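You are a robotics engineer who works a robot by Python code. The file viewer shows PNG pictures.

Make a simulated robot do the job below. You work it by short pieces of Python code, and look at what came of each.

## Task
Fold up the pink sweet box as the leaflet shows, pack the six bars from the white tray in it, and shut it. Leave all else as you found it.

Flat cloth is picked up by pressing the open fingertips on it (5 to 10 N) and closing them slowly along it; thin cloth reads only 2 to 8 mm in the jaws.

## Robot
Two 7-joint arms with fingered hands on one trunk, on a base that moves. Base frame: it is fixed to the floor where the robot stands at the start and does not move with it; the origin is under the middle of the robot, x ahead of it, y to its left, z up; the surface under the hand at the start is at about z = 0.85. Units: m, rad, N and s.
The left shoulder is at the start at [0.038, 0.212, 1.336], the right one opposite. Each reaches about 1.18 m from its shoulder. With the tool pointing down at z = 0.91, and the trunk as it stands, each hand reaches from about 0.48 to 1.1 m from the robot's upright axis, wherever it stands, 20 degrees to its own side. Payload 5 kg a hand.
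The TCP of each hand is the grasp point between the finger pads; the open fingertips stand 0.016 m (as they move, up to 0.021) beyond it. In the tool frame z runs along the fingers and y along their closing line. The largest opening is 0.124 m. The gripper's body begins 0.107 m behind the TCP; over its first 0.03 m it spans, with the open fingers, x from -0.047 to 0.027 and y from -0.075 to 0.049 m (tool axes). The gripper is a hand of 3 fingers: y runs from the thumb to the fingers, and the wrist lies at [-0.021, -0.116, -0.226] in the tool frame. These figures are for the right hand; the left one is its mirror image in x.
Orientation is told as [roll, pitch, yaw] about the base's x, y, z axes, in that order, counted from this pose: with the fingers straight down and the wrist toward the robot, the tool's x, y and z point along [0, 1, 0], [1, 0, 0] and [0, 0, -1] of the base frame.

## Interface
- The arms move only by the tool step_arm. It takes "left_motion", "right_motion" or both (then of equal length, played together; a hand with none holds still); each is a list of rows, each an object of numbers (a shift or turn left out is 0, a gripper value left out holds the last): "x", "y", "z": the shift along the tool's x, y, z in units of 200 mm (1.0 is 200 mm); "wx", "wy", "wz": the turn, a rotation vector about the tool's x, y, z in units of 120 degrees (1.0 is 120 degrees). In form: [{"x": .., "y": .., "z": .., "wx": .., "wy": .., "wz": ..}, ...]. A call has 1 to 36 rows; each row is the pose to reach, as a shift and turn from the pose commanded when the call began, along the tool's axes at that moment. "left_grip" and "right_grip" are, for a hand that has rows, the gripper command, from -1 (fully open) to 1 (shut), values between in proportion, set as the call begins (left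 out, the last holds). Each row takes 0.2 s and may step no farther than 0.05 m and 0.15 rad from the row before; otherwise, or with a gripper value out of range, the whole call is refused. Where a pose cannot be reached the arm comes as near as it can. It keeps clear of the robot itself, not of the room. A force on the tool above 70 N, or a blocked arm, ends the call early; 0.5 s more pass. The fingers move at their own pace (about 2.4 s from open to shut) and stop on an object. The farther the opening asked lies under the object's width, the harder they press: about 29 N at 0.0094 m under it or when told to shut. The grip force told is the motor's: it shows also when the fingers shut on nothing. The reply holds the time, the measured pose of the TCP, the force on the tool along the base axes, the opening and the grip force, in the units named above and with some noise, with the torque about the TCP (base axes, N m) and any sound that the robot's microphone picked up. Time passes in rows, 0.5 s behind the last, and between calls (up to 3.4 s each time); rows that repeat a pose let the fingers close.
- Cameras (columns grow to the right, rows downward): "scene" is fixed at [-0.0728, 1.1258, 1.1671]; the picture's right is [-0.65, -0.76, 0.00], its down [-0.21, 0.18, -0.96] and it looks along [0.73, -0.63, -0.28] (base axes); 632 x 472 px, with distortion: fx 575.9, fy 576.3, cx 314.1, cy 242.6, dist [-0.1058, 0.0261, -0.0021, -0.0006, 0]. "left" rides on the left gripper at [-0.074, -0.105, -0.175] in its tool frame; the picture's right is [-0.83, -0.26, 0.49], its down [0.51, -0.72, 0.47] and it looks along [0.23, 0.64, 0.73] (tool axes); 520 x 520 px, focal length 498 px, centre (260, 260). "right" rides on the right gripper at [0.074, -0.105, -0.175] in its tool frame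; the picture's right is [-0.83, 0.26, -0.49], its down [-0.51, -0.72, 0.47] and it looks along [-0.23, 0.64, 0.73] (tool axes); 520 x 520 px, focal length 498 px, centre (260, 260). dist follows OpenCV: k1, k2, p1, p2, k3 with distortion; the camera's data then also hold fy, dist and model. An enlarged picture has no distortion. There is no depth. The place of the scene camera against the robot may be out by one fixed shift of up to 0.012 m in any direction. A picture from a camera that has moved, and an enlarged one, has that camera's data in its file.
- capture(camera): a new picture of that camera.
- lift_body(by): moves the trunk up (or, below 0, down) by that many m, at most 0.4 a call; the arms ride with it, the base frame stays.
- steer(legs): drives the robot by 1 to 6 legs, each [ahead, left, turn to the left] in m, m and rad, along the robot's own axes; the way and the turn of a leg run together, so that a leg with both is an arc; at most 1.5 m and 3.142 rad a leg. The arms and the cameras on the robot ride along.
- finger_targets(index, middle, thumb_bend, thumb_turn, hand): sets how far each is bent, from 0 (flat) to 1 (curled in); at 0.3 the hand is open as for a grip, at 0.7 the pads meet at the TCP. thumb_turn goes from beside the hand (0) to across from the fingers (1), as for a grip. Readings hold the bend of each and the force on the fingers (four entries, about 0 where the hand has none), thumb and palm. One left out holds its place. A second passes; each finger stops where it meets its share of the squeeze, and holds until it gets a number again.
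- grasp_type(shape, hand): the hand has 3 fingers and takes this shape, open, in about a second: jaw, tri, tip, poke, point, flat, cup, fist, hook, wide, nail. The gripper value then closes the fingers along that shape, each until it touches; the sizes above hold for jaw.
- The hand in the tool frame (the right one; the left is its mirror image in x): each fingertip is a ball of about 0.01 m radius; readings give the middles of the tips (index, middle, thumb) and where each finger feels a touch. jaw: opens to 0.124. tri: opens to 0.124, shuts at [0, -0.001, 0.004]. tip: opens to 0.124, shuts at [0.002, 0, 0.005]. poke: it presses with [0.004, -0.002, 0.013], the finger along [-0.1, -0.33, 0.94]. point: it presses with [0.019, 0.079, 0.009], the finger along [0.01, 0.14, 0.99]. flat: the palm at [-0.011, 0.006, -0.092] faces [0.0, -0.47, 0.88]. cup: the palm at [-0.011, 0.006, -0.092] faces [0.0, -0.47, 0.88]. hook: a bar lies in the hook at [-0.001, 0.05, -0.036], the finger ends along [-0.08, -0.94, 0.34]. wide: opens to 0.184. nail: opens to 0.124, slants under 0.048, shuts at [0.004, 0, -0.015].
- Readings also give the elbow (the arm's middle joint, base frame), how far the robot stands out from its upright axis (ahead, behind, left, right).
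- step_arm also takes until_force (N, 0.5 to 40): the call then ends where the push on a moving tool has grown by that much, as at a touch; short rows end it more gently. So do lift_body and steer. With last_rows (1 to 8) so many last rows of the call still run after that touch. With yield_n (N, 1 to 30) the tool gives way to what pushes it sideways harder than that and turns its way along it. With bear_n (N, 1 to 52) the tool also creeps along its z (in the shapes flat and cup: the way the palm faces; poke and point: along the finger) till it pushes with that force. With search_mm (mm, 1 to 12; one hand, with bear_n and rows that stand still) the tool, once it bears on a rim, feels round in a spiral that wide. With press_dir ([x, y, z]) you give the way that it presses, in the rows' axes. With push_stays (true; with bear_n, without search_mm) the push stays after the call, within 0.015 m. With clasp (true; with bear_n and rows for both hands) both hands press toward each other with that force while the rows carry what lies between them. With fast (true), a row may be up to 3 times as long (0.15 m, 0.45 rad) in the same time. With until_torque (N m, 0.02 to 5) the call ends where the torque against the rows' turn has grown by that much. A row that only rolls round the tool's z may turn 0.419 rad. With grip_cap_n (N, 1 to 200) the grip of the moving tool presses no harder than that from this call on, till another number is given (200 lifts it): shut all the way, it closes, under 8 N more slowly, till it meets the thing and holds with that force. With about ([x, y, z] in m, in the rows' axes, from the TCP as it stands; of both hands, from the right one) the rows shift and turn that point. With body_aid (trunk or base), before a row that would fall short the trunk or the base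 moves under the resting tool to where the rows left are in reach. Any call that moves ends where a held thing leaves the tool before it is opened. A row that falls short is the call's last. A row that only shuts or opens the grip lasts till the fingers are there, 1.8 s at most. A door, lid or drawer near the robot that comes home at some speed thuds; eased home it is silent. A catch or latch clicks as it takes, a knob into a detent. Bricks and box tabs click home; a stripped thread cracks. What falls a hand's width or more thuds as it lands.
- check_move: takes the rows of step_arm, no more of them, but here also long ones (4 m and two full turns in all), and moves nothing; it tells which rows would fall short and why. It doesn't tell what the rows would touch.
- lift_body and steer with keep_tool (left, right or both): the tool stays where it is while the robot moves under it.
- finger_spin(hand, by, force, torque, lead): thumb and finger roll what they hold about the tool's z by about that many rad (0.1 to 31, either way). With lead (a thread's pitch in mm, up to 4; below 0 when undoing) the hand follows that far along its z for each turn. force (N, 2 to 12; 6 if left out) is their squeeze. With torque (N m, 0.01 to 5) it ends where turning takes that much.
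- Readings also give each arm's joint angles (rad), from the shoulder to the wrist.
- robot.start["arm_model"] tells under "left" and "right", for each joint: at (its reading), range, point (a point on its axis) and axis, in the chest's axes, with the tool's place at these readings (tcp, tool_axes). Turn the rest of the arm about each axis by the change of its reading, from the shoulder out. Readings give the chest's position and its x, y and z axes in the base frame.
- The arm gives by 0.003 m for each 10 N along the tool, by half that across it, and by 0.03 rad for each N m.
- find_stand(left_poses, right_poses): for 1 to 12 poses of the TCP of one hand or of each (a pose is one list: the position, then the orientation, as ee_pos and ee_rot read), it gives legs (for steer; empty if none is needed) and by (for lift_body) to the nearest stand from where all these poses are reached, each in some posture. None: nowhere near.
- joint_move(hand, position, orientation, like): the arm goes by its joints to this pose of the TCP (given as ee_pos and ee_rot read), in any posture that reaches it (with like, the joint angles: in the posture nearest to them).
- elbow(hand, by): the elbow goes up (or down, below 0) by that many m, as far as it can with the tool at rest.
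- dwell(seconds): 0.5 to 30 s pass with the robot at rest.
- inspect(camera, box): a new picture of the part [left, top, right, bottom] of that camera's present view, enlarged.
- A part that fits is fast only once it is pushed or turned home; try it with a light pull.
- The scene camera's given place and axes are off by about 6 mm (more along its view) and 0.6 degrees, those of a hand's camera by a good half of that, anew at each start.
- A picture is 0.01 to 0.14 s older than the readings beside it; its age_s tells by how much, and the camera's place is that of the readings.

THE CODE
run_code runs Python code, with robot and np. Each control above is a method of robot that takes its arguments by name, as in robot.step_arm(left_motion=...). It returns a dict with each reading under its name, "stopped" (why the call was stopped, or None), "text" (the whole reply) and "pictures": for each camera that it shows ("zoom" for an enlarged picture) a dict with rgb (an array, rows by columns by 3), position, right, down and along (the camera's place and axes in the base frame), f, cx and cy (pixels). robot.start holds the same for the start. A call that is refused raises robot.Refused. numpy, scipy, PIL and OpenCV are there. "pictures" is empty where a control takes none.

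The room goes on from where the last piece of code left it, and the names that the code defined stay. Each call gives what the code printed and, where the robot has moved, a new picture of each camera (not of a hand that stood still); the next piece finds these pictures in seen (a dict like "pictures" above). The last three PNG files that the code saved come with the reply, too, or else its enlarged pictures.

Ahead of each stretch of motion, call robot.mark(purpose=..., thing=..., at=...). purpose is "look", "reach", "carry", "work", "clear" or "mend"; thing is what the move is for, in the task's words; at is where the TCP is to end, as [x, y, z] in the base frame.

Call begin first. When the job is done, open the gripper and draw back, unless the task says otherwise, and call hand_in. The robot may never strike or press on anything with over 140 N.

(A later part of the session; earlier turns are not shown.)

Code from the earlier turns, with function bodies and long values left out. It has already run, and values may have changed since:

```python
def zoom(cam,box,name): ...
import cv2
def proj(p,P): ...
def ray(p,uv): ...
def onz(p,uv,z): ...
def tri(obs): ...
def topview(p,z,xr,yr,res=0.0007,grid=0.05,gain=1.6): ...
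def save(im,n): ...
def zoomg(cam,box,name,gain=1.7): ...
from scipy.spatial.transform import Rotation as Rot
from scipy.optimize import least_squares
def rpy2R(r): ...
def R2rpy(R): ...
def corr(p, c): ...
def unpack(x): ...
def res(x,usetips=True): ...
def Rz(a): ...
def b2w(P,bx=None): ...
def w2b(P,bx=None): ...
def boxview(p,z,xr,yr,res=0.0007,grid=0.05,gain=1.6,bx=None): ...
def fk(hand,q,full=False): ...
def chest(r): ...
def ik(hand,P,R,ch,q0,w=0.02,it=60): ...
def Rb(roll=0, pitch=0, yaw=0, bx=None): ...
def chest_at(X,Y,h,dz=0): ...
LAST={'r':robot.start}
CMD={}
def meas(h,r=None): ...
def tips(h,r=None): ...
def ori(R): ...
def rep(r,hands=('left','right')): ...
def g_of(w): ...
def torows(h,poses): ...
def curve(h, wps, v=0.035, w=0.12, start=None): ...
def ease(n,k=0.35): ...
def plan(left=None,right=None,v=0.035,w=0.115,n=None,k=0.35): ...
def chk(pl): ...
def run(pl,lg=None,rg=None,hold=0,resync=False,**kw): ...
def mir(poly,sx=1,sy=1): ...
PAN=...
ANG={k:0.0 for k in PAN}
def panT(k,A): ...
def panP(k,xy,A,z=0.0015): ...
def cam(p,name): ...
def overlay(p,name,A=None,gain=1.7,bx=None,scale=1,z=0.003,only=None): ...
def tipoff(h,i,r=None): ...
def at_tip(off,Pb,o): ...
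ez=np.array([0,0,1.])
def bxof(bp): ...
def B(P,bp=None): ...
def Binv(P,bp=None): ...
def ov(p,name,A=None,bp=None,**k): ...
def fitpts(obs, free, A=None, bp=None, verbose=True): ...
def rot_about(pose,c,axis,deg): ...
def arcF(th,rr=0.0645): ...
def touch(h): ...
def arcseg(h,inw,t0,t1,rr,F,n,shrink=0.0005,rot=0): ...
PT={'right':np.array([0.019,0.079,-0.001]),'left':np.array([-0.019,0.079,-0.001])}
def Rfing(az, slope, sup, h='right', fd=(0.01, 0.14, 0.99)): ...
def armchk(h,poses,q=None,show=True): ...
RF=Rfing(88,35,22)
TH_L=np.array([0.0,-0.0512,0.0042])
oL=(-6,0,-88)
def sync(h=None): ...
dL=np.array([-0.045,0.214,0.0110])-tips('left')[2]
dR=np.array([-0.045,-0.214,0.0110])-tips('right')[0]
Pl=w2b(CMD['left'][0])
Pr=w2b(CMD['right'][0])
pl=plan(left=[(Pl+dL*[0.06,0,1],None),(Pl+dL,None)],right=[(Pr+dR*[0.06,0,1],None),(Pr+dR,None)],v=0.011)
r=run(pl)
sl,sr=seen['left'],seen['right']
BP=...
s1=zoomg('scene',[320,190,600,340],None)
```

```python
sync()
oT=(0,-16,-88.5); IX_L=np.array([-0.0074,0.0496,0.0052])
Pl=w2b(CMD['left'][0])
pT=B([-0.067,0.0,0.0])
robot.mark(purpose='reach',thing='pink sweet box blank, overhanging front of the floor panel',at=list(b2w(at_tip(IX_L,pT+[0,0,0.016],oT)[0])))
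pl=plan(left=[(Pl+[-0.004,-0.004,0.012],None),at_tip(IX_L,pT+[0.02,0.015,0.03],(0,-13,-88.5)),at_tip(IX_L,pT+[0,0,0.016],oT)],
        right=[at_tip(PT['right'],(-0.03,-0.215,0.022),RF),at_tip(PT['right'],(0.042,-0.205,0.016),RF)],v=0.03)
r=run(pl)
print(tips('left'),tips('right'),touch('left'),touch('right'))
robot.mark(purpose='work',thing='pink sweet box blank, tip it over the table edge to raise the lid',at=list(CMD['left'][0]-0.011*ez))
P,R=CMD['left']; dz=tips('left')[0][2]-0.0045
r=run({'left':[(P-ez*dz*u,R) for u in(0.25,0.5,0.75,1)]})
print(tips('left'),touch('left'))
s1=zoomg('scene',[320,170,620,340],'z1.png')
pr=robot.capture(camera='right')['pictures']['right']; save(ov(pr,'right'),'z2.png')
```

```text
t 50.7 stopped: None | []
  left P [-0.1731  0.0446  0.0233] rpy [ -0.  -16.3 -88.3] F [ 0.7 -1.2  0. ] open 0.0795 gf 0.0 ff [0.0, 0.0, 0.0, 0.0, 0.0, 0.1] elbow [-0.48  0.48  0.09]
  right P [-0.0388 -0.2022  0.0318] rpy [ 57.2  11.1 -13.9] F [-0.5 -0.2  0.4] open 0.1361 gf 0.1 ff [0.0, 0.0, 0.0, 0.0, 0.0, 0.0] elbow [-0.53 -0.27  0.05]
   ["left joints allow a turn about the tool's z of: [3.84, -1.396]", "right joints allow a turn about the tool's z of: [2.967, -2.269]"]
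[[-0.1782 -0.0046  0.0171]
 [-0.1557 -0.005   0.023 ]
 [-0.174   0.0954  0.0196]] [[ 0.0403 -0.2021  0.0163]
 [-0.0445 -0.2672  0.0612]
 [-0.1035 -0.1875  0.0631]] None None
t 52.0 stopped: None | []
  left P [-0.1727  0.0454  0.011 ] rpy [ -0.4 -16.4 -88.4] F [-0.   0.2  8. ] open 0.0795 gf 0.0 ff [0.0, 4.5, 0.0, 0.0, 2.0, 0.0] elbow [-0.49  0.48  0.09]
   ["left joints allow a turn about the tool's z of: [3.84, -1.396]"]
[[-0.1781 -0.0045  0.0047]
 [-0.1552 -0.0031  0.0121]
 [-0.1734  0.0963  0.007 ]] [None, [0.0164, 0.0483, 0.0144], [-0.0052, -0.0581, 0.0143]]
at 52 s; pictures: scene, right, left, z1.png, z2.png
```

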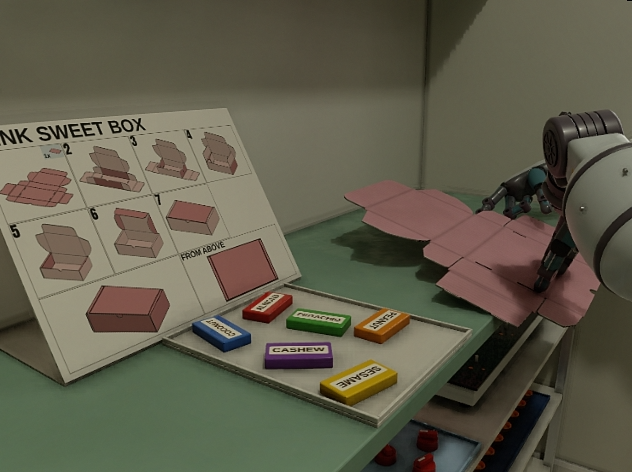

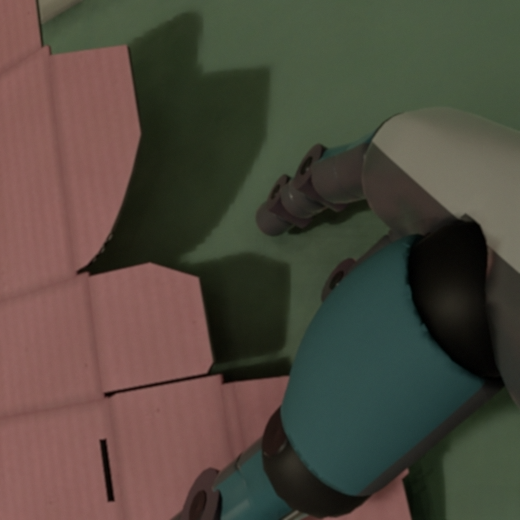

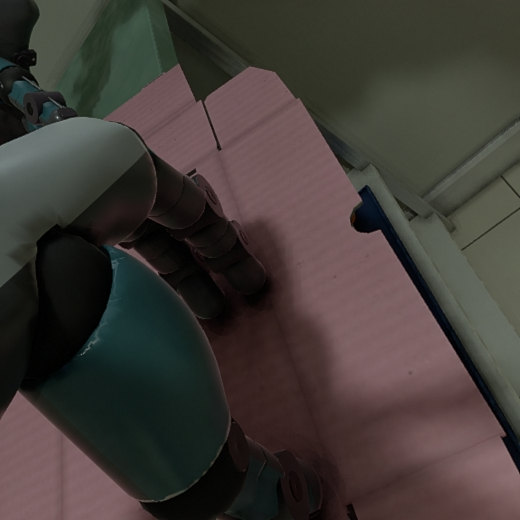

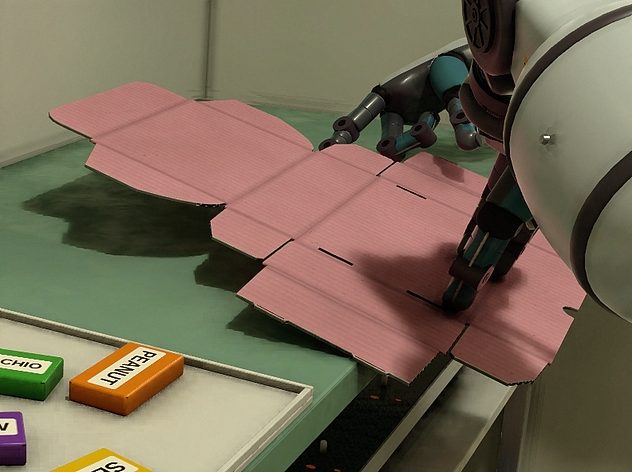

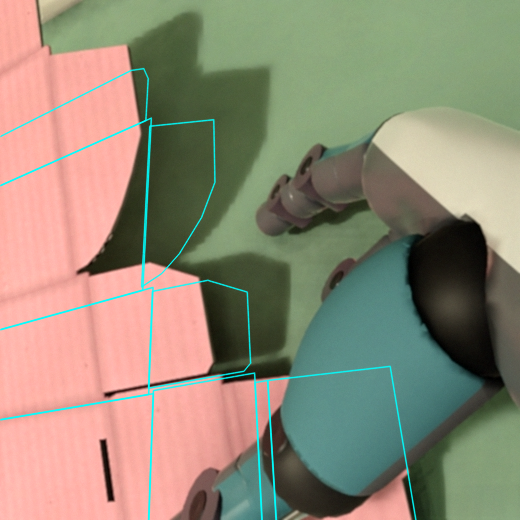

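```python
XE=-0.150
def BT(P,bp,tilt):
    Q=B(P,bp); c=np.array([XE,0,0]); return (Q-c)@Rot.from_euler('y',-tilt,degrees=True).as_matrix().T+c
def fitpts(obs,free,A=None,bp=None,verbose=True):
    A=dict(A or ANG); bp=np.array(BP if bp is None else bp,float)
    def st_(x):
        A2=dict(A); b2=bp.copy()
        for n,v in zip(free,x):
            if n in('x','y','a'): b2['xya'.index(n)]=v*(0.001 if n!='a' else 1)
            else: A2[n]=v
        return A2,b2
    def rs(x):
        A2,b2=st_(x); o=[]
        for p,cn,k,xy,z,uv in obs:
            q=cam(p,cn); W=b2w(BT(panP(k,xy,A2,z)[0],b2,A2.get('tilt',0))); d=(W-q['position'])@q['along']
            o+=list((proj(q,W)-uv)*d/q['f']*1000)
        return np.array(o)
    x0=[bp['xya'.index(n)]*(1000 if n!='a' else 1) if n in('x','y','a') else A.get(n,0) for n in free]
    s=least_squares(rs,x0,loss='soft_l1'); A2,b2=st_(s.x)
    if verbose: print('fit',{n:round(float(v),1) for n,v in zip(free,s.x)},'res mm',np.round(s.fun,1))
    return A2,b2
sr=seen['right']
A_,bp_=fitpts([(s1,'scene','innerL',(.0634,.246),.003,(237,293)),(s1,'scene','innerL',(-.0634,.246),.003,(408,382)),(s1,'scene','dustL',(.2413,.158),.003,(84,165)),(s1,'scene','beL',(.1142,.1766),.003,(211,235)),
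(s1,'scene','base',(.0366,.109),.003,(336,256)),(s1,'scene','base',(.0366,-.109),.003,(411,192)),
(sr,'right','dustR',(.2413,-.158),.003,(127,46)),(sr,'right','dustR',(.192,-.158),.003,(140,133)),(sr,'right','beR',(.1274,-.1518),.003,(149,263)),(sr,'right','beR',(.1142,-.1766),.003,(198,277)),(sr,'right','base',(.0366,-.109),.003,(107,470)),(sr,'right','sideR',(.0706,-.1787),.003,(220,376))],['x','y','a','tilt','back','lid','sideL'])
for k,xy in[('base',(.069,-.11)),('beR',(.1142,-.1766)),('back',(.1325,-.11)),('dustR',(.192,-.158)),('tuck',(.326,0))]: print(k,BT(panP(k,xy,A_,0)[0],bp_,A_['tilt']))
s2=zoomg('scene',[465,160,570,239],'z1.png',2.2)
```

```text
fit {'x': -110.2, 'y': -3.3, 'a': 1.7, 'tilt': 17.0, 'back': -0.3, 'lid': -0.8, 'sideL': -0.2} res mm [-0.8 -0.1  0.7  0.1  0.5 -0.9  0.9 -0.  -0.7 -0.3 -0.1 -0.6  0.2  0.9  0.4  1.1  0.2  0.1 -0.5  0.4  0.5 -1.3 -1.  -1. ]
base [-0.0429 -0.1111  0.0328]
beR [ 0.0023 -0.1763  0.0464]
back [ 0.0179 -0.1092  0.0511]
dustR [ 0.0765 -0.1554  0.0679]
tuck [0.2007 0.0066 0.1033]
at 52 s; pictures: z1.png
```

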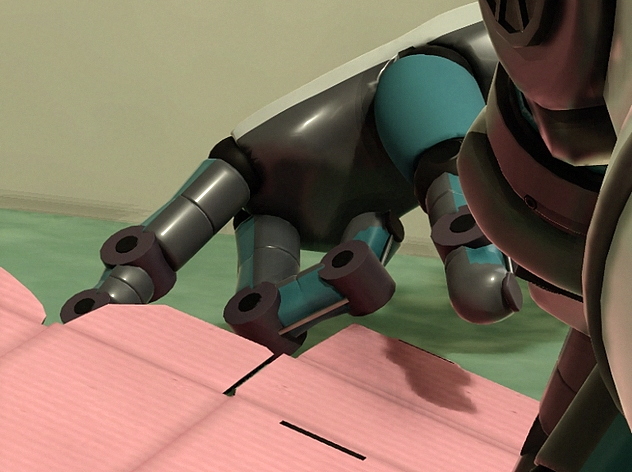

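```python
BP=bp_.copy(); sync()
pin=np.array([0.088,-0.126,0.0135])
robot.mark(purpose='reach',thing='lid and back wall, finger underneath',at=list(b2w(at_tip(PT['right'],pin,RF)[0])))
r=run(plan(right=[at_tip(PT['right'],(0.082,-0.185,0.015),RF),at_tip(PT['right'],pin,RF)],v=0.025))
print(tips('right'),touch('right'))
hold=B([-0.004,0.045,0]); Pl=w2b(CMD['left'][0])
robot.mark(purpose='reach',thing='pink sweet box, hold the floor panel down',at=list(b2w(hold+[0,0,0.0185])))
pl=plan(left=[(Pl+[0,0,0.007],None),(Pl+[0.002,0,0.016],None),(hold+[-0.02,0,0.033],(0,-9,-88.3)),(hold+[0,0,0.030],(0,-7,-88.3))],v=0.011)
r=run(pl)
print(tips('left'),touch('left'),tips('right'),touch('right'),r['right_finger forces'])
s1=zoomg('scene',[320,170,620,340],'z1.png')
```

```text
t 53.5 stopped: None | []
  right P [ 0.0118 -0.1291  0.0303] rpy [ 56.9  11.5 -13.3] F [ 3.  -4.6 -0.3] open 0.1361 gf 2.5 ff [0.0, 5.3, 0.0, 0.0, 0.1, 0.0] elbow [-0.5  -0.25  0.05]
   ["right joints allow a turn about the tool's z of: [2.793, -2.269]"]
[[ 0.091  -0.1286  0.0149]
 [ 0.0066 -0.1948  0.0603]
 [-0.053  -0.1146  0.0614]] [None, [-0.0112, -0.0109, -0.0409], None]
t 54.5 stopped: stopped in row 3 (left hand): the held thing left the tool; the commanded pose is now the measured one | []
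  left P [-0.1718  0.0448  0.0209] rpy [ -0.  -16.3 -88.5] F [ 1.1  0.1 -0.5] open 0.0792 gf 0.1 ff [0.0, 0.0, 0.1, 0.1, 0.0, 0.1] elbow [-0.48  0.48  0.09]
   ["left joints allow a turn about the tool's z of: [3.84, -1.396]", 'stopped in row 3 (left hand): the held thing left the tool; the commanded pose is now the measured one']
[[-0.1768 -0.0057  0.0144]
 [-0.1548 -0.0029  0.0203]
 [-0.1724  0.0953  0.0168]] None [[ 0.0907 -0.1255  0.0144]
 [ 0.0068 -0.1906  0.0604]
 [-0.0533 -0.1111  0.0608]] None [0.3, 0.0, 0.0, 0.0, 0.0, 0.1]
at 55 s; pictures: scene, right, left, z1.png
```

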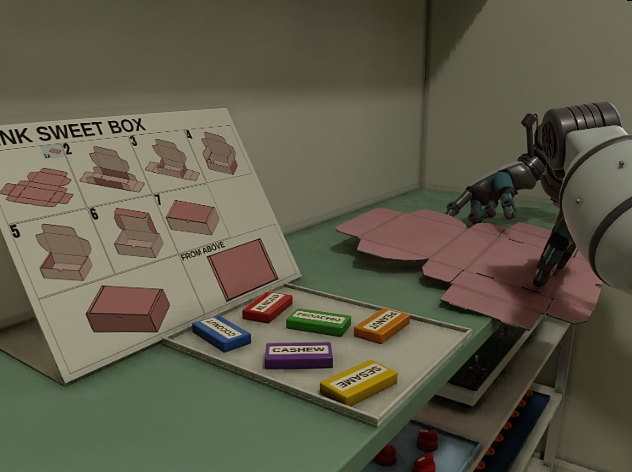

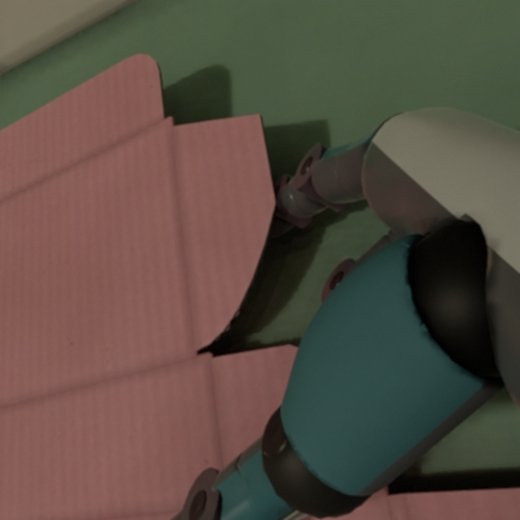

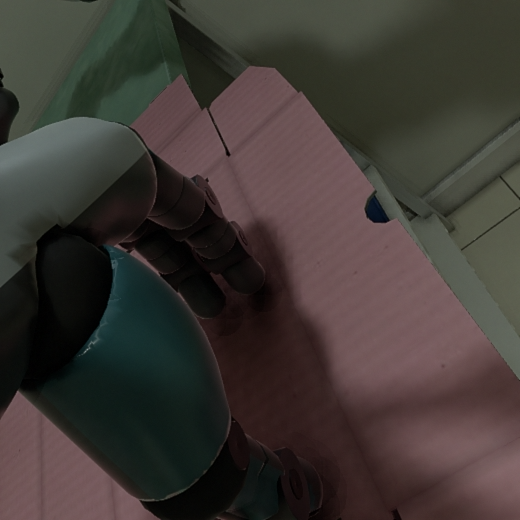

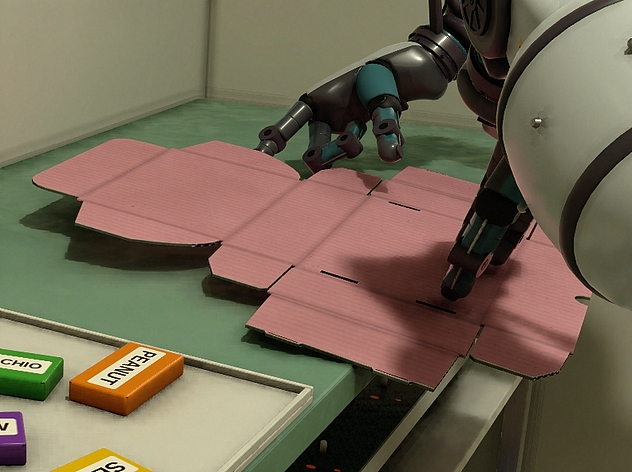

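```python
sr=seen['right']
A_,bp_=fitpts([(s1,'scene','innerL',(.0634,.246),.003,(245,322)),(s1,'scene','innerL',(-.0634,.246),.003,(433,389)),(s1,'scene','dustL',(.2413,.158),.003,(74,222)),(s1,'scene','beL',(.1142,.1766),.003,(211,273)),
(s1,'scene','base',(.0366,.109),.003,(339,276)),(s1,'scene','base',(.0366,-.109),.003,(405,207)),(s1,'scene','base',(-.0366,.109),.003,(436,307)),
(sr,'right','dustR',(.2413,-.158),.003,(260,115)),(sr,'right','dustR',(.192,-.158),.003,(275,203)),(sr,'right','lid',(.267,-.105),.003,(172,118))],['x','y','a','tilt','back','lid','dustR'])
BP=bp_.copy()
print(Binv(tips('right')),Binv(tips('left')))
```

```text
fit {'x': -116.3, 'y': 7.3, 'a': 4.2, 'tilt': 8.9, 'back': -2.9, 'lid': 1.7, 'dustR': 4.9} res mm [-0.1  0.7 -0.   0.1  0.6 -0.5  0.8  0.  -0.3 -0.1 -0.9 -1.2 -0.5 -0.1 -0.6  0.1  0.1  0.6  0.7  0.2]
[[ 0.1967 -0.1476  0.0144]
 [ 0.1083 -0.2064  0.0604]
 [ 0.0542 -0.1227  0.0608]] [[-0.0613 -0.0086  0.0144]
 [-0.0391 -0.0074  0.0203]
 [-0.0495  0.0919  0.0168]]
at 55 s; pictures: none, as the robot has not moved
```

```python
sync()
hold=B([-0.003,0.045,0]); Pl=w2b(CMD['left'][0]); oH=(0,-3,-86)
robot.mark(purpose='reach',thing='pink sweet box, hold the floor panel down',at=list(b2w(hold+[0,0,0.0185])))
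pl=plan(left=[(Pl+[0.012,0.001,0.008],None),(hold+[-0.006,0,0.033],oH),(hold+[0,0,0.0205],oH)],v=0.014)
r=run(pl)
r=run({'left':[CMD['left']]*4},bear_n=22,push_stays=True)
print(tips('left'),touch('left'),tips('right'),touch('right'),r['right_finger forces'],r['right_force'])
s1=zoomg('scene',[320,170,620,340],'z1.png')
pr=robot.capture(camera='right')['pictures']['right']; save(ov(pr,'right',dict(ANG,back=15)),'z2.png')
```

```text
t 56.0 stopped: None | []
  left P [-0.1236  0.0509  0.0212] rpy [ -0.3  -2.9 -86.3] F [0.6 0.2 3. ] open 0.0793 gf 0.1 ff [0.0, 2.7, 0.1, 0.0, 0.0, 0.0] elbow [-0.43  0.46  0.11]
   ["left joints allow a turn about the tool's z of: [2.967, -2.793]"]
t 57.1 stopped: None | []
  left P [-0.1229  0.0509  0.0185] rpy [ -0.2  -2.9 -86.2] F [-0.2 -0.1 22.7] open 0.0796 gf 0.1 ff [9.8, 1.0, 0.1, 0.1, 12.2, 0.0] elbow [-0.43  0.46  0.11]
   ["left joints allow a turn about the tool's z of: [2.967, -2.793]"]
[[-0.1274  0.0002  0.0136]
 [-0.1042  0.0013  0.0142]
 [-0.1264  0.1014  0.0144]] [[-0.0131, 0.0529, 0.0146], [0.0099, 0.049, 0.0167], [-0.0051, -0.058, 0.0148]] [[ 0.0889 -0.1268  0.0109]
 [ 0.0058 -0.1916  0.0583]
 [-0.0542 -0.112   0.059 ]] [[0.0265, 0.0687, -0.0183], None, None] [1.3, 0.1, 0.0, 0.1, 0.0, 0.0] [-0.2, -0.7, -2.0]
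at 57 s; pictures: scene, left, z1.png, z2.png
```

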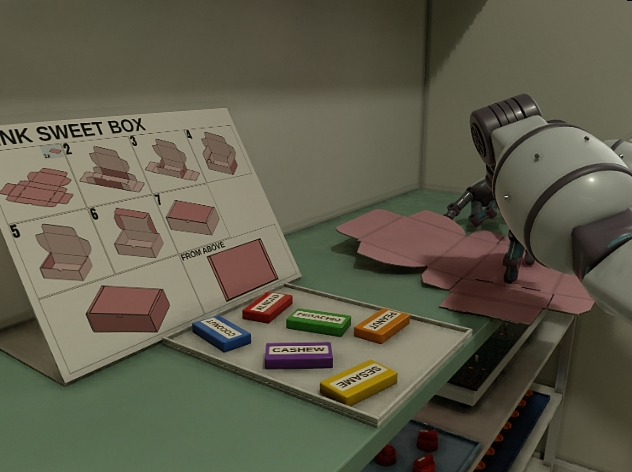

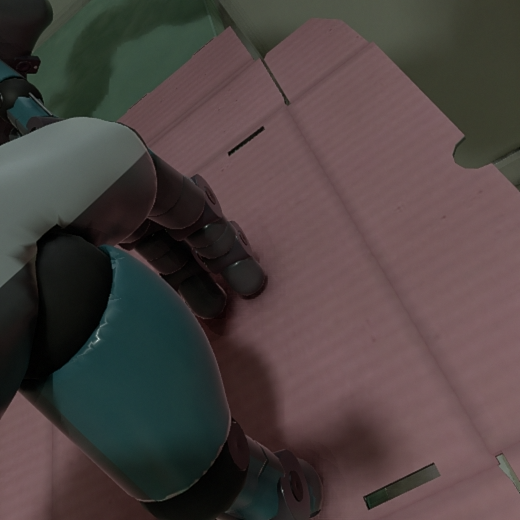

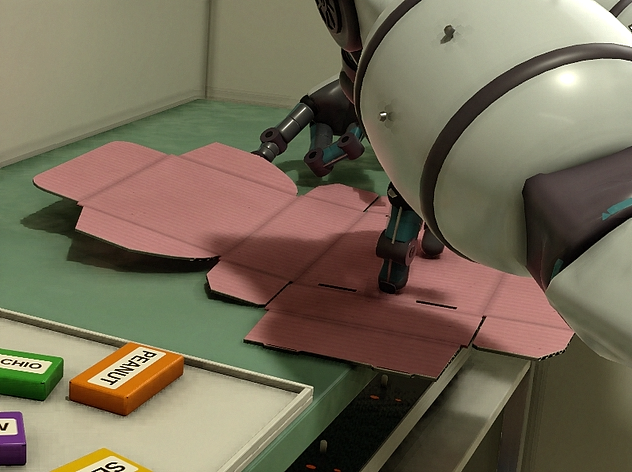

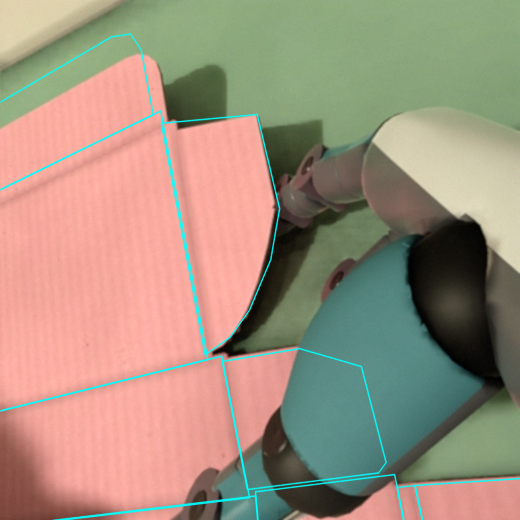

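```python
def intool(p,cn,uv,pose,x0):
    o,d=ray(cam(p,cn),uv); P,R=pose; o=R.T@(o-P); d=R.T@d; return o+d*(x0-o[0])/d[0]
pose52=(b2w([-0.0388,-0.2022,0.0318]),Rb(57.2,11.1,-13.9))
for n,uv,x0 in[('iDIP',(82,308),0.028),('iPIP',(125,246),0.028),('iMCP',(235,160),0.017),('mPIP',(252,305),-0.006),('mDIP',(343,262),-0.005),('mtip',(383,230),-0.0143),('mMCP',(262,215),-0.016),('thumb',(478,290),0.0078)]:
    t=intool(s2,'scene',uv,pose52,x0); print(n,t)
print(proj(cam(s2,'scene'),pose52[0]+np.array(LAST['r']['right_fingertips'])@pose52[1].T))
s3=zoomg('scene',[435,165,515,225],'z1.png',2.5)
pnow=meas('right')
print(proj(cam(s3,'scene'),pnow[0]+np.array(LAST['r']['right_fingertips'])@pnow[1].T))
```

```text
iDIP [ 0.028   0.0766 -0.0207]
iPIP [ 0.028   0.0665 -0.051 ]
iMCP [ 0.017   0.0385 -0.1   ]
mPIP [-0.006   0.0303 -0.0406]
mDIP [-0.005  -0.0043 -0.0505]
mtip [-0.0143 -0.0101 -0.0751]
mMCP [-0.016   0.0466 -0.1065]
thumb [ 0.0078 -0.0705  0.0003]
[[ 78.1355 366.4613]
 [372.5961 238.2772]
 [486.6457 296.6361]]
[[ 60.3715 489.1459]
 [459.9411 312.7039]
 [592.9992 396.765 ]]
at 57 s; pictures: z1.png
```

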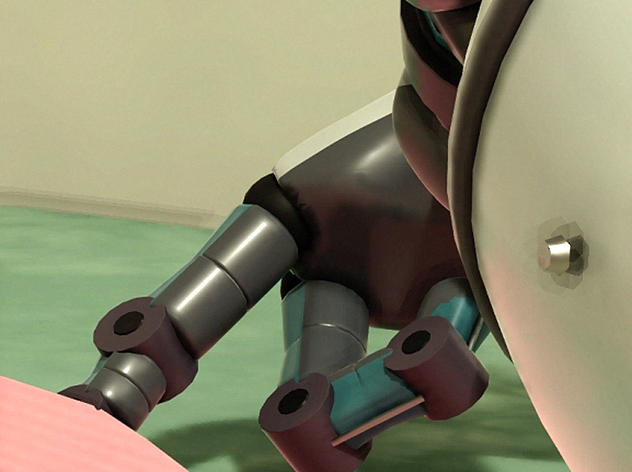

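```python
sync('right')
def backpt(r_,th,Y,off=0.0):
    t=np.radians(th); return B([0.069+r_*np.cos(t)+off*np.sin(t),Y,0.0015+r_*np.sin(t)-off*np.cos(t)])
RF2=Rfing(92,33,22)
wp=[at_tip(PT['right'],backpt(0.125,t,Y),o) for t,Y,o in[(12,-0.138,RF),(24,-0.124,RF),(38,-0.112,RF2),(52,-0.104,RF2),(64,-0.10,RF2)]]
robot.mark(purpose='work',thing='back wall, fold up',at=list(b2w(wp[-1][0])))
r=run(plan(right=wp,v=0.016))
print(Binv(tips('right')),touch('right'),tips('left'),r['left_finger forces'])
s1=zoomg('scene',[320,100,620,340],'z1.png')
```

```text
t 60.1 stopped: None | []
  right P [-0.0635 -0.0907  0.1302] rpy [58.  18.3 -5.2] F [ 0.6 -0.4 -0.3] open 0.1363 gf 0.1 ff [0.1, 0.1, 0.0, 0.0, 0.0, 0.0] elbow [-0.52 -0.25  0.04]
   ["right joints allow a turn about the tool's z of: [2.443, -3.491]"]
[[ 0.124  -0.1011  0.1151]
 [ 0.0408 -0.1677  0.1584]
 [-0.0193 -0.0882  0.1616]] None [[-0.1281  0.0019  0.0136]
 [-0.104   0.0022  0.0148]
 [-0.1262  0.1014  0.0144]] [14.3, 0.0, 0.1, 0.0, 7.6, 0.0]
at 60 s; pictures: scene, right, z1.png
```

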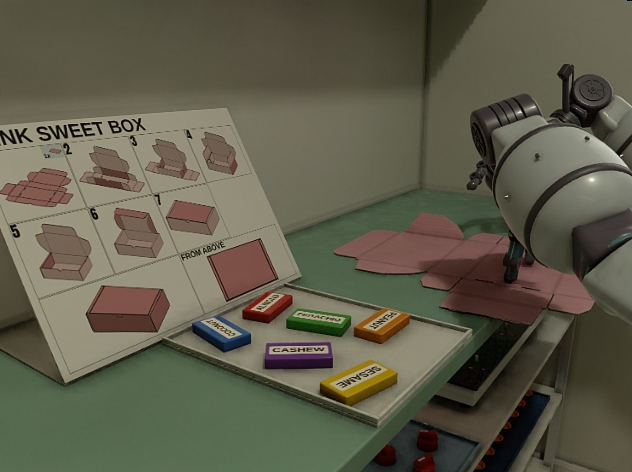

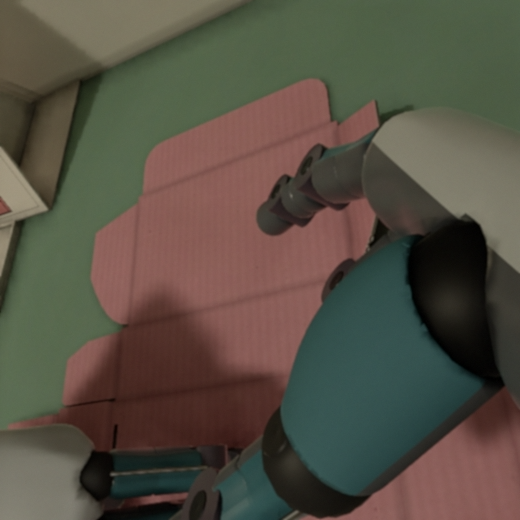

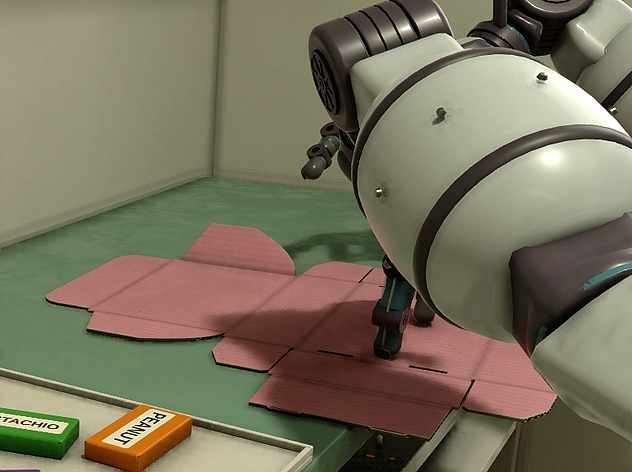

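```python
sr=seen['right']
s4=zoomg('scene',[325,195,475,295],'z1.png',1.9)
r4=zoomg('right',[270,60,420,260],'z2.png',1.9)
pl_=robot.capture(camera='left')['pictures']['left']; save(np.hstack([ov(pl_,'left'),ov(sr,'right',dict(ANG,dustR=45))]),'z3.png')
```

```text
at 60 s; pictures: z1.png, z2.png, z3.png
```

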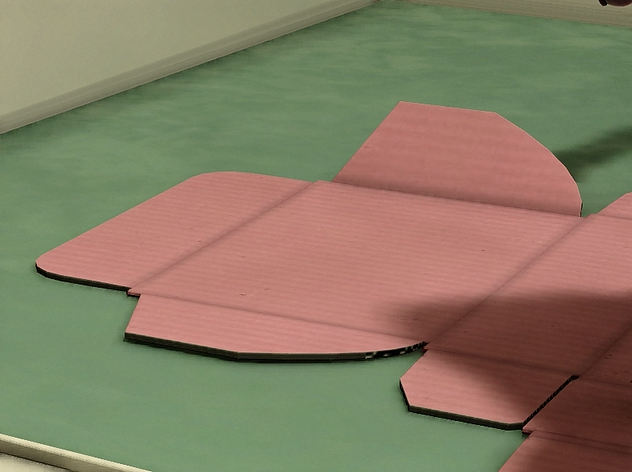

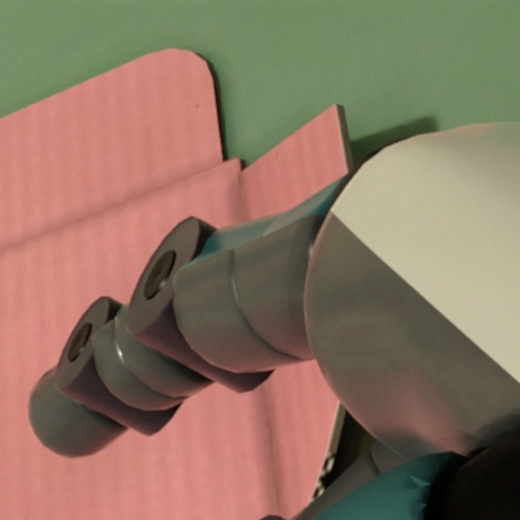

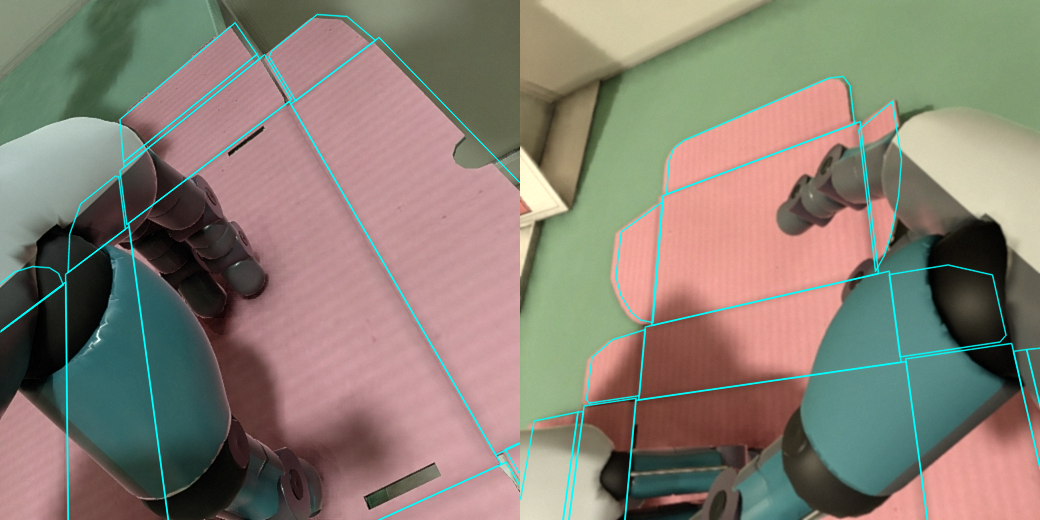

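```python
A_,BP=fitpts([(s4,'scene','dustR',(.2413,-.158),.003,(401,101)),(s4,'scene','dustR',(.192,-.158),.003,(496,112)),(s4,'scene','lid',(.267,-.105),.003,(316,180)),(s4,'scene','lid',(.267,.105),.003,(127,289)),
(s4,'scene','dustL',(.2413,.158),.003,(124,333)),(s4,'scene','dustL',(.192,.158),.003,(236,353)),(s4,'scene','beL',(.1142,.1766),.003,(410,406)),(s4,'scene','sideL',(.0706,.1787),.003,(523,428)),
(r4,'right','dustR',(.2413,-.158),.003,(335,104)),(r4,'right','lid',(.267,-.105),.003,(240,159)),
(pl_,'left','base',(-.0366,.109),.003,(401.5,486.5)),(pl_,'left','base',(-.0366,-.109),.003,(246,141)),(pl_,'left','innerR',(-.0634,-.246),.003,(230,27))],['x','y','a','back','lid','dustR'],A=dict(ANG,dustR=45))
ANG.update(dustR=A_['dustR'],back=A_['back'],lid=A_['lid'])
# how far the shaft would bend the flap along the path just run, for several lid angles
def flap_needed(tip,R,lid_deg):
    seg=[w2b(b2w(tip)+R@(np.array(a)-PT['right'])) for a in[(0.0195,0.078,0),(0.019,0.077,-0.021),(0.018,0.067,-0.051),(0.017,0.04,-0.1)]]
    S=Binv(np.vstack([np.linspace(a,b_,8) for a,b_ in zip(seg[:-1],seg[1:])]))
    Rl,tl=panT('lid',dict(back=lid_deg)); L=(S-tl)@Rl
    for a in range(150,-1,-1):
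        u=np.array([-np.cos(np.radians(a)),np.sin(np.radians(a))]); q=L[:,1:]-[-0.104,0.0015]; t=np.clip(q@u,0,0.054)
        if np.linalg.norm(q-t[:,None]*u,axis=1).min()<0.012: return a
    return 0
for t,Y in[(5,-.148),(12,-0.138),(18,-.131),(24,-0.124),(31,-.118),(38,-0.112)]:
    print(t,[flap_needed(backpt(0.125,t,Y),RF,l) for l in(0,5,10,15,20,25,30)])
```

```text
fit {'x': -115.1, 'y': 7.1, 'a': 4.8, 'back': -0.2, 'lid': 0.5, 'dustR': 40.5} res mm [-1.3  0.  -1.2  0.5  0.7 -0.8 -0.3  0.1 -0.1  0.3  0.1  0.7 -0.7 -0.5 -0.6 -0.3 -0.   0.2 -0.7 -1.2  0.5 -1.8  0.9 -0.9  0.7 -1.8]
5 [29, 20, 9, 0, 0, 0, 0]
12 [53, 43, 30, 20, 11, 0, 0]
18 [69, 64, 55, 39, 27, 18, 8]
24 [81, 79, 76, 70, 57, 34, 24]
31 [78, 87, 87, 86, 85, 82, 67]
38 [0, 0, 93, 94, 96, 98, 104]
at 60 s; pictures: none, as the robot has not moved
```

```python
def handcaps(h,kind,ft=None):
    s=np.array([1,1,1.]) if h=='right' else np.array([-1,1,1.])
    ft=np.array(LAST['r'][h+'_fingertips'] if ft is None else ft)*s
    C={}
    def fing(n,t,x0):
        if t[2]<-0.04: pts=[t,(-0.015,-0.004,-0.05),(-0.016,0.030,-0.041),(-0.016,0.045,-0.1)]
        else:
            u=(0.078-t[1])/0.068; pts=[t,(t[0],t[1]+0.009*u-0.001,-0.019+0.002*u),(t[0],0.067-0.028*u,-0.049+0.005*u),(x0,0.043,-0.1)]
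        C[n]=[(pts[0],pts[1],0.0095),(pts[1],pts[2],0.0115),(pts[2],pts[3],0.0115)]
    fing('index',ft[0],0.015); fing('middle',ft[1],-0.016)
    t=ft[2]; u=(t[1]+0.072)/0.061
    pts=[t,(t[0],t[1]-0.004-0.010*u,-0.028+0.004*u),(0,-0.066+0.02*u,-0.06+0.004*u),(0,-0.025,-0.112)]
    C['thumb']=[(pts[0],pts[1],0.0105),(pts[1],pts[2],0.0125),(pts[2],pts[3],0.019)]
    C['palm']=[((0.012,0.035,-0.11),(0.0,-0.04,-0.16),0.02),((-0.02,0.035,-0.11),(-0.025,-0.04,-0.16),0.02)]
    C['wrist']=[((-0.012,-0.06,-0.17),(-0.021,-0.116,-0.226),0.04)]
    C['cam']=[((0.074,-0.105,-0.175),(0.07,-0.115,-0.19),0.02)]
    return {k:[(np.array(a)*s,np.array(b_)*s,r_) for a,b_,r_ in v] for k,v in C.items()}
def spheres(C,pose):
    P,R=pose; out={}
    for k,v in C.items():
        S=np.vstack([np.linspace(a,b_,7) for a,b_,_ in v]); rr=np.concatenate([[r_]*7 for _,_,r_ in v])
        out[k]=(Binv(w2b(b2w(P)+S@R.T)),rr)
    return out
def pdist(k,A,S,rr):
    R,t=panT(k,A); L=(S-t)@R; poly=np.array(PAN[k][3],np.float32)*1000
    d=np.array([max(0,-cv2.pointPolygonTest(poly,(float(x*1000),float(y*1000)),True))/1000 for x,y in L[:,:2]])
    return (np.hypot(d,np.maximum(np.abs(L[:,2]-0.0015)-0.0015,0))-rr).min()
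def near(C,pose,A,thr=0.004,pans=None):
    sp=spheres(C,pose); o=[]
    for n,(S,rr) in sp.items():
        for k in(pans or PAN):
            d=pdist(k,A,S,rr)
            if d<thr: o.append('%s-%s %.0f'%(n,k,d*1000))
        W=B(S); m=W[:,0]>XE-rr
        if m.any() and (W[m,2]-rr[m]).min()<thr: o.append('%s-table %.0f'%(n,(W[m,2]-rr[m]).min()*1000))
    return o
def handgap(C1,p1,C2,p2):
    a=spheres(C1,p1); b_=spheres(C2,p2); best=(9,'')
    for n,(S,r1) in a.items():
        for m,(T,r2) in b_.items():
            d=(np.linalg.norm(S[:,None]-T[None],axis=2)-r1[:,None]-r2[None]).min()
            if d<best[0]: best=(round(float(d),3),n+'-'+m)
    return best
def pushed(C,pose,A,k,a0,amax=180,parts=None,pans=None):
    sp=spheres(C,pose); S=np.vstack([sp[n][0] for n in(parts or sp)]); rr=np.concatenate([sp[n][1] for n in(parts or sp)])
    a=a0
    while a<amax and min(pdist(q,dict(A,**{k:a}),S,rr) for q in(pans or[k]))<0: a+=1
    return a
def frontpt(r_,th,Y,off=0.011):
    t=np.radians(th); return B([-0.069-r_*np.cos(t)-off*np.sin(t),Y,0.0015+r_*np.sin(t)-off*np.cos(t)])
CR=handcaps('right','point'); CL=handcaps('left','jaw')
RFr=Rfing(70,30,20)
Lhold=(B([0.028,0.048,0.0185]),Rb(0,0,-85.5))
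fw=[at_tip(PT['right'],frontpt(rr_,t,-0.055),RFr) for rr_,t in[(0.056,-28),(0.052,-10),(0.05,10),(0.048,30),(0.047,50),(0.047,75),(0.047,100),(0.047,122),(0.047,143)]]
a=0
for p in fw:
    a=pushed(CR,p,ANG,'front',a); print(a,near(CR,p,dict(ANG,front=a)),handgap(CR,p,CL,Lhold),near(CL,Lhold,dict(ANG,front=a),pans=['front','feL']))
armchk('right',fw[::2]);
```

```text
5 ['index-front 1'] (0.132, 'index-index') ['middle-table 4']
14 ['index-front 0'] (0.132, 'index-index') ['middle-table 4']
25 ['index-front 0'] (0.131, 'index-index') ['middle-table 4']
39 ['index-front 1'] (0.125, 'index-index') ['middle-table 4']
54 ['index-front 1'] (0.116, 'index-index') ['middle-table 4']
75 ['index-front 1'] (0.101, 'index-index') ['middle-table 4']
100 ['index-front 1'] (0.083, 'index-index') ['middle-table 4']
122 ['index-front 1'] (0.067, 'index-index') ['middle-table 4']
143 ['index-front 0'] (0.056, 'index-index') ['middle-table 4']
right [-0.3   -0.035 -0.022] err 0.000 0.000 marg 0.22 [-0.26  0.27  0.02  2.29  0.73 -0.9   0.98] elbow [-0.89 -0.26  0.07] wrist [-0.45 -0.2   0.11]
right [-0.307 -0.036  0.012] err 0.000 0.000 marg 0.15 [-0.27  0.38 -0.01  2.37  0.69 -0.89  1.14] elbow [-0.88 -0.31  0.09] wrist [-0.46 -0.2   0.14]
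right [-0.294 -0.035  0.043] err 0.000 0.000 marg 0.10 [-0.22  0.45 -0.03  2.41  0.66 -0.93  1.25] elbow [-0.86 -0.33  0.09] wrist [-0.44 -0.2   0.17]
right [-0.259 -0.032  0.062] err 0.000 0.000 marg 0.12 [-0.1   0.49 -0.07  2.39  0.65 -0.98  1.34] elbow [-0.81 -0.35  0.08] wrist [-0.41 -0.19  0.19]
right [-0.225 -0.029  0.051] err 0.000 0.000 marg 0.19 [-0.02  0.51 -0.12  2.32  0.65 -0.96  1.36] elbow [-0.77 -0.36  0.07] wrist [-0.37 -0.19  0.18]
at 60 s; pictures: none, as the robot has not moved
```

```python
sync()
Pl=w2b(CMD['left'][0])
rw=[at_tip(PT['right'],B([0.0,-0.115,0.10]),Rfing(84,32,21)),at_tip(PT['right'],B([-0.13,-0.085,0.055]),Rfing(75,30,20)),at_tip(PT['right'],B([-0.165,-0.065,0.0]),RFr),at_tip(PT['right'],B([-0.152,-0.058,-0.033]),RFr)]
lw=[(Pl+[0.002,0,0.013],None),(Lhold[0]+[-0.004,0,0.007],Lhold[1]),(Lhold[0]+[0,0,0.0025],Lhold[1])]
pl=plan(left=lw,right=rw,v=0.033); print(len(pl['right']))
for p,q in zip(pl['right'],pl['left']):
    pp=(w2b(p[0]),p[1]); print(near(CR,pp,ANG),handgap(CR,pp,CL,(w2b(q[0]),q[1])),end='; ')
c=chk(pl)
```

```text
12
[] (0.076, 'thumb-palm'); [] (0.083, 'thumb-palm'); [] (0.091, 'index-middle'); [] (0.086, 'index-middle'); [] (0.086, 'index-index'); [] (0.092, 'index-index'); [] (0.11, 'index-index'); [] (0.133, 'index-index'); [] (0.154, 'index-index'); [] (0.171, 'index-index'); [] (0.174, 'index-index'); [] (0.168, 'index-index'); CHECK every row is in reach
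left fingertips at the last pose, as now bent (base frame): [[0.416, 0.262, 0.862], [0.439, 0.269, 0.862], [0.393, 0.36, 0.863]]
right fingertips at the last pose, as now bent (base frame): [[0.271, 0.153, 0.817], [0.182, 0.089, 0.855], [0.127, 0.171, 0.861]]
at 60 s; pictures: scene
```

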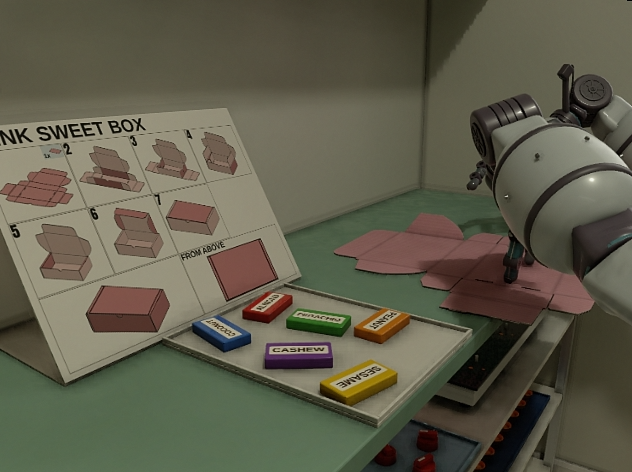

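```python
robot.mark(purpose='reach',thing='front wall, finger under its overhang',at=list(pl['right'][-1][0]))
r=run(pl,lg=0.084)
if not r['stopped']:
    r=run({'left':[CMD['left']]*4},bear_n=28,push_stays=True)
    print(Binv(tips('left')),Binv(tips('right')),r['right_elbow'])
    sync('right')
    fw=[at_tip(PT['right'],frontpt(rr_,t,-0.055),RFr) for rr_,t in[(0.058,-24),(0.054,-8),(0.052,10),(0.05,30),(0.049,50),(0.049,75),(0.049,95)]]
    robot.mark(purpose='work',thing='front wall, fold up',at=list(b2w(fw[-1][0])))
    r=run(plan(right=fw,v=0.016))
    print(Binv(tips('right'))[0],touch('right'),Binv(tips('left')),r['left_finger forces'])
    pl_=robot.capture(camera='left')['pictures']['left']; save(ov(pl_,'left',dict(ANG,front=95)),'z1.png')
```

```text
t 63.7 stopped: None | []
  left P [-0.0912  0.0578  0.0185] rpy [ -0.5   0.1 -85.7] F [-0.3  1.4  3.8] open 0.0849 gf 0.1 ff [0.0, 3.7, 0.0, 0.1, 0.0, 0.1] elbow [-0.41  0.45  0.12]
  right P [-0.3383 -0.0404 -0.0193] rpy [ 60.2 -20.9 -47.9] F [-0.   0.7  0. ] open 0.1363 gf 0.0 ff [0.0, 0.0, 0.0, 0.0, 0.1, 0.0] elbow [-0.93 -0.24  0.09]
   ["left joints allow a turn about the tool's z of: [2.793, -2.793]", "right joints allow a turn about the tool's z of: [1.92, -0.524]"]
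t 65.0 stopped: None | []
  left P [-0.0918  0.0583  0.0157] rpy [ -1.7  -0.2 -85.7] F [-0.4  3.2 25.9] open 0.0808 gf 0.0 ff [6.5, 15.4, 0.0, 0.0, 5.0, 0.1] elbow [-0.41  0.45  0.11]
   ["left joints allow a turn about the tool's z of: [2.793, -2.793]"]
[[ 0.0186 -0.0021  0.0125]
 [ 0.0424 -0.0026  0.0134]
 [ 0.0283  0.1031  0.0114]] [[-0.1555 -0.0551 -0.0339]
 [-0.2594 -0.0872  0.0036]
 [-0.2857  0.0089  0.0087]] [-0.3337, -0.179, 0.941]
t 67.2 stopped: None | []
  right P [-0.2644 -0.0345  0.0679] rpy [ 60.4 -20.3 -48.2] F [-4.4 -0.4 -3.1] open 0.1331 gf 2.2 ff [4.7, 0.0, 0.1, 0.1, 0.0, 0.0] elbow [-0.82 -0.24  0.04]
   ["right joints allow a turn about the tool's z of: [1.745, -0.698]"]
[-0.0837 -0.0571  0.0512] [[0.0209, 0.0819, 0.0087], None, None] [[ 0.0201 -0.0016  0.0138]
 [ 0.0453 -0.0023  0.0133]
 [ 0.0283  0.1012  0.0117]] [0.0, 20.9, 0.0, 0.1, 6.5, 0.0]
at 67 s; pictures: scene, right, left, z1.png
```

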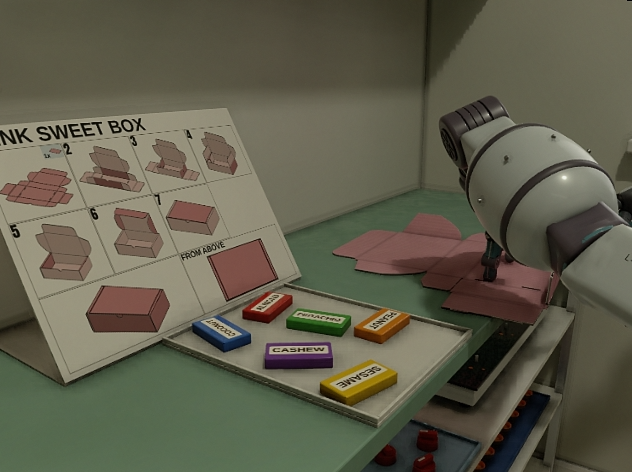

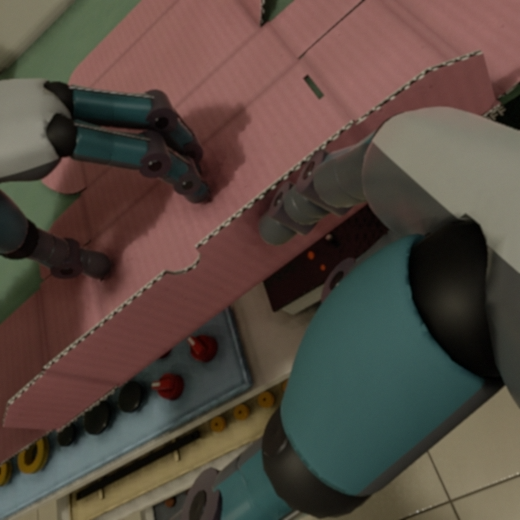

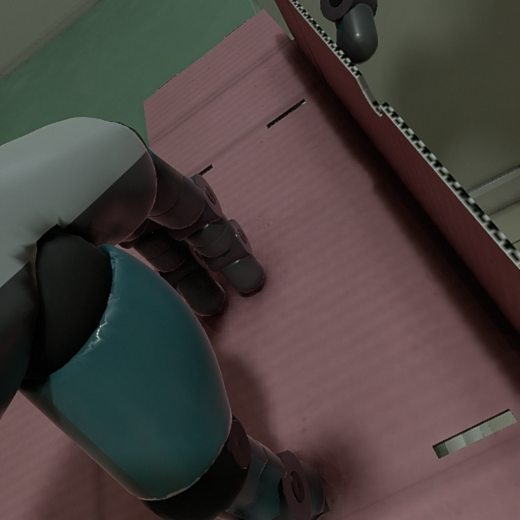

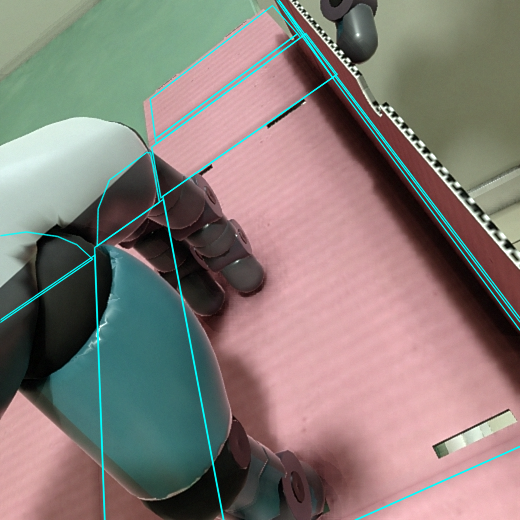

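```python
sl,sr=seen['left'],seen['right']
A_,bp_=fitpts([(sl,'left','base',(-.0366,.109),.003,(473,434)),(sl,'left','base',(-.0366,-.109),.003,(286,114)),(sl,'left','innerR',(.0634,-.246),.003,(144,103)),(sl,'left','front',(-.1325,.011),.0015,(384,107)),
(sr,'right','front',(-.1325,.011),.0015,(163,273)),(sr,'right','front',(-.1325,-.011),.0015,(197,247)),(sr,'right','feR',(-.1143,-.177),.0015,(481,53)),(sr,'right','base',(.0366,-.109),.003,(314,87))],['x','y','a','front'],A=dict(ANG,front=90))
BP=bp_
fw=[at_tip(PT['right'],frontpt(rr_,t,-0.057),RFr) for rr_,t in[(0.049,112),(0.049,128),(0.049,141),(0.049,151)]]
robot.mark(purpose='work',thing='front wall, overfold',at=list(b2w(fw[-1][0])))
r=run(plan(right=fw,v=0.014))
print(Binv(tips('right'))[0],touch('right'),Binv(tips('left')),r['left_finger forces'])
pl_=robot.capture(camera='left')['pictures']['left']; save(ov(pl_,'left',dict(ANG,front=143)),'z1.png')
```

```text
fit {'x': -111.4, 'y': 6.8, 'a': 5.4, 'front': 87.0} res mm [ 0.1  1.3  0.5  0.8 -0.1  0.2 -0.1 -0.3  4.1 -1.5  1.5 -0.1 -0.3  0.9  0.5  0.5]
t 68.5 stopped: None | []
  right P [-0.2163 -0.0334  0.0546] rpy [ 59.9 -22.7 -49.3] F [-12.3  -5.9   9.4] open 0.1259 gf 8.0 ff [15.8, 0.0, 0.0, 0.0, 0.0, 0.0] elbow [-0.78 -0.24  0.03]
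   ["right joints allow a turn about the tool's z of: [1.745, -4.014]"]
[-0.0435 -0.0532  0.0431] [[0.0123, 0.0742, 0.0116], None, None] [[ 0.0164 -0.0013  0.0137]
 [ 0.0408 -0.0015  0.0136]
 [ 0.0253  0.1015  0.0116]] [0.0, 19.9, 0.0, 0.0, 6.0, 0.1]
at 68 s; pictures: scene, right, z1.png
```

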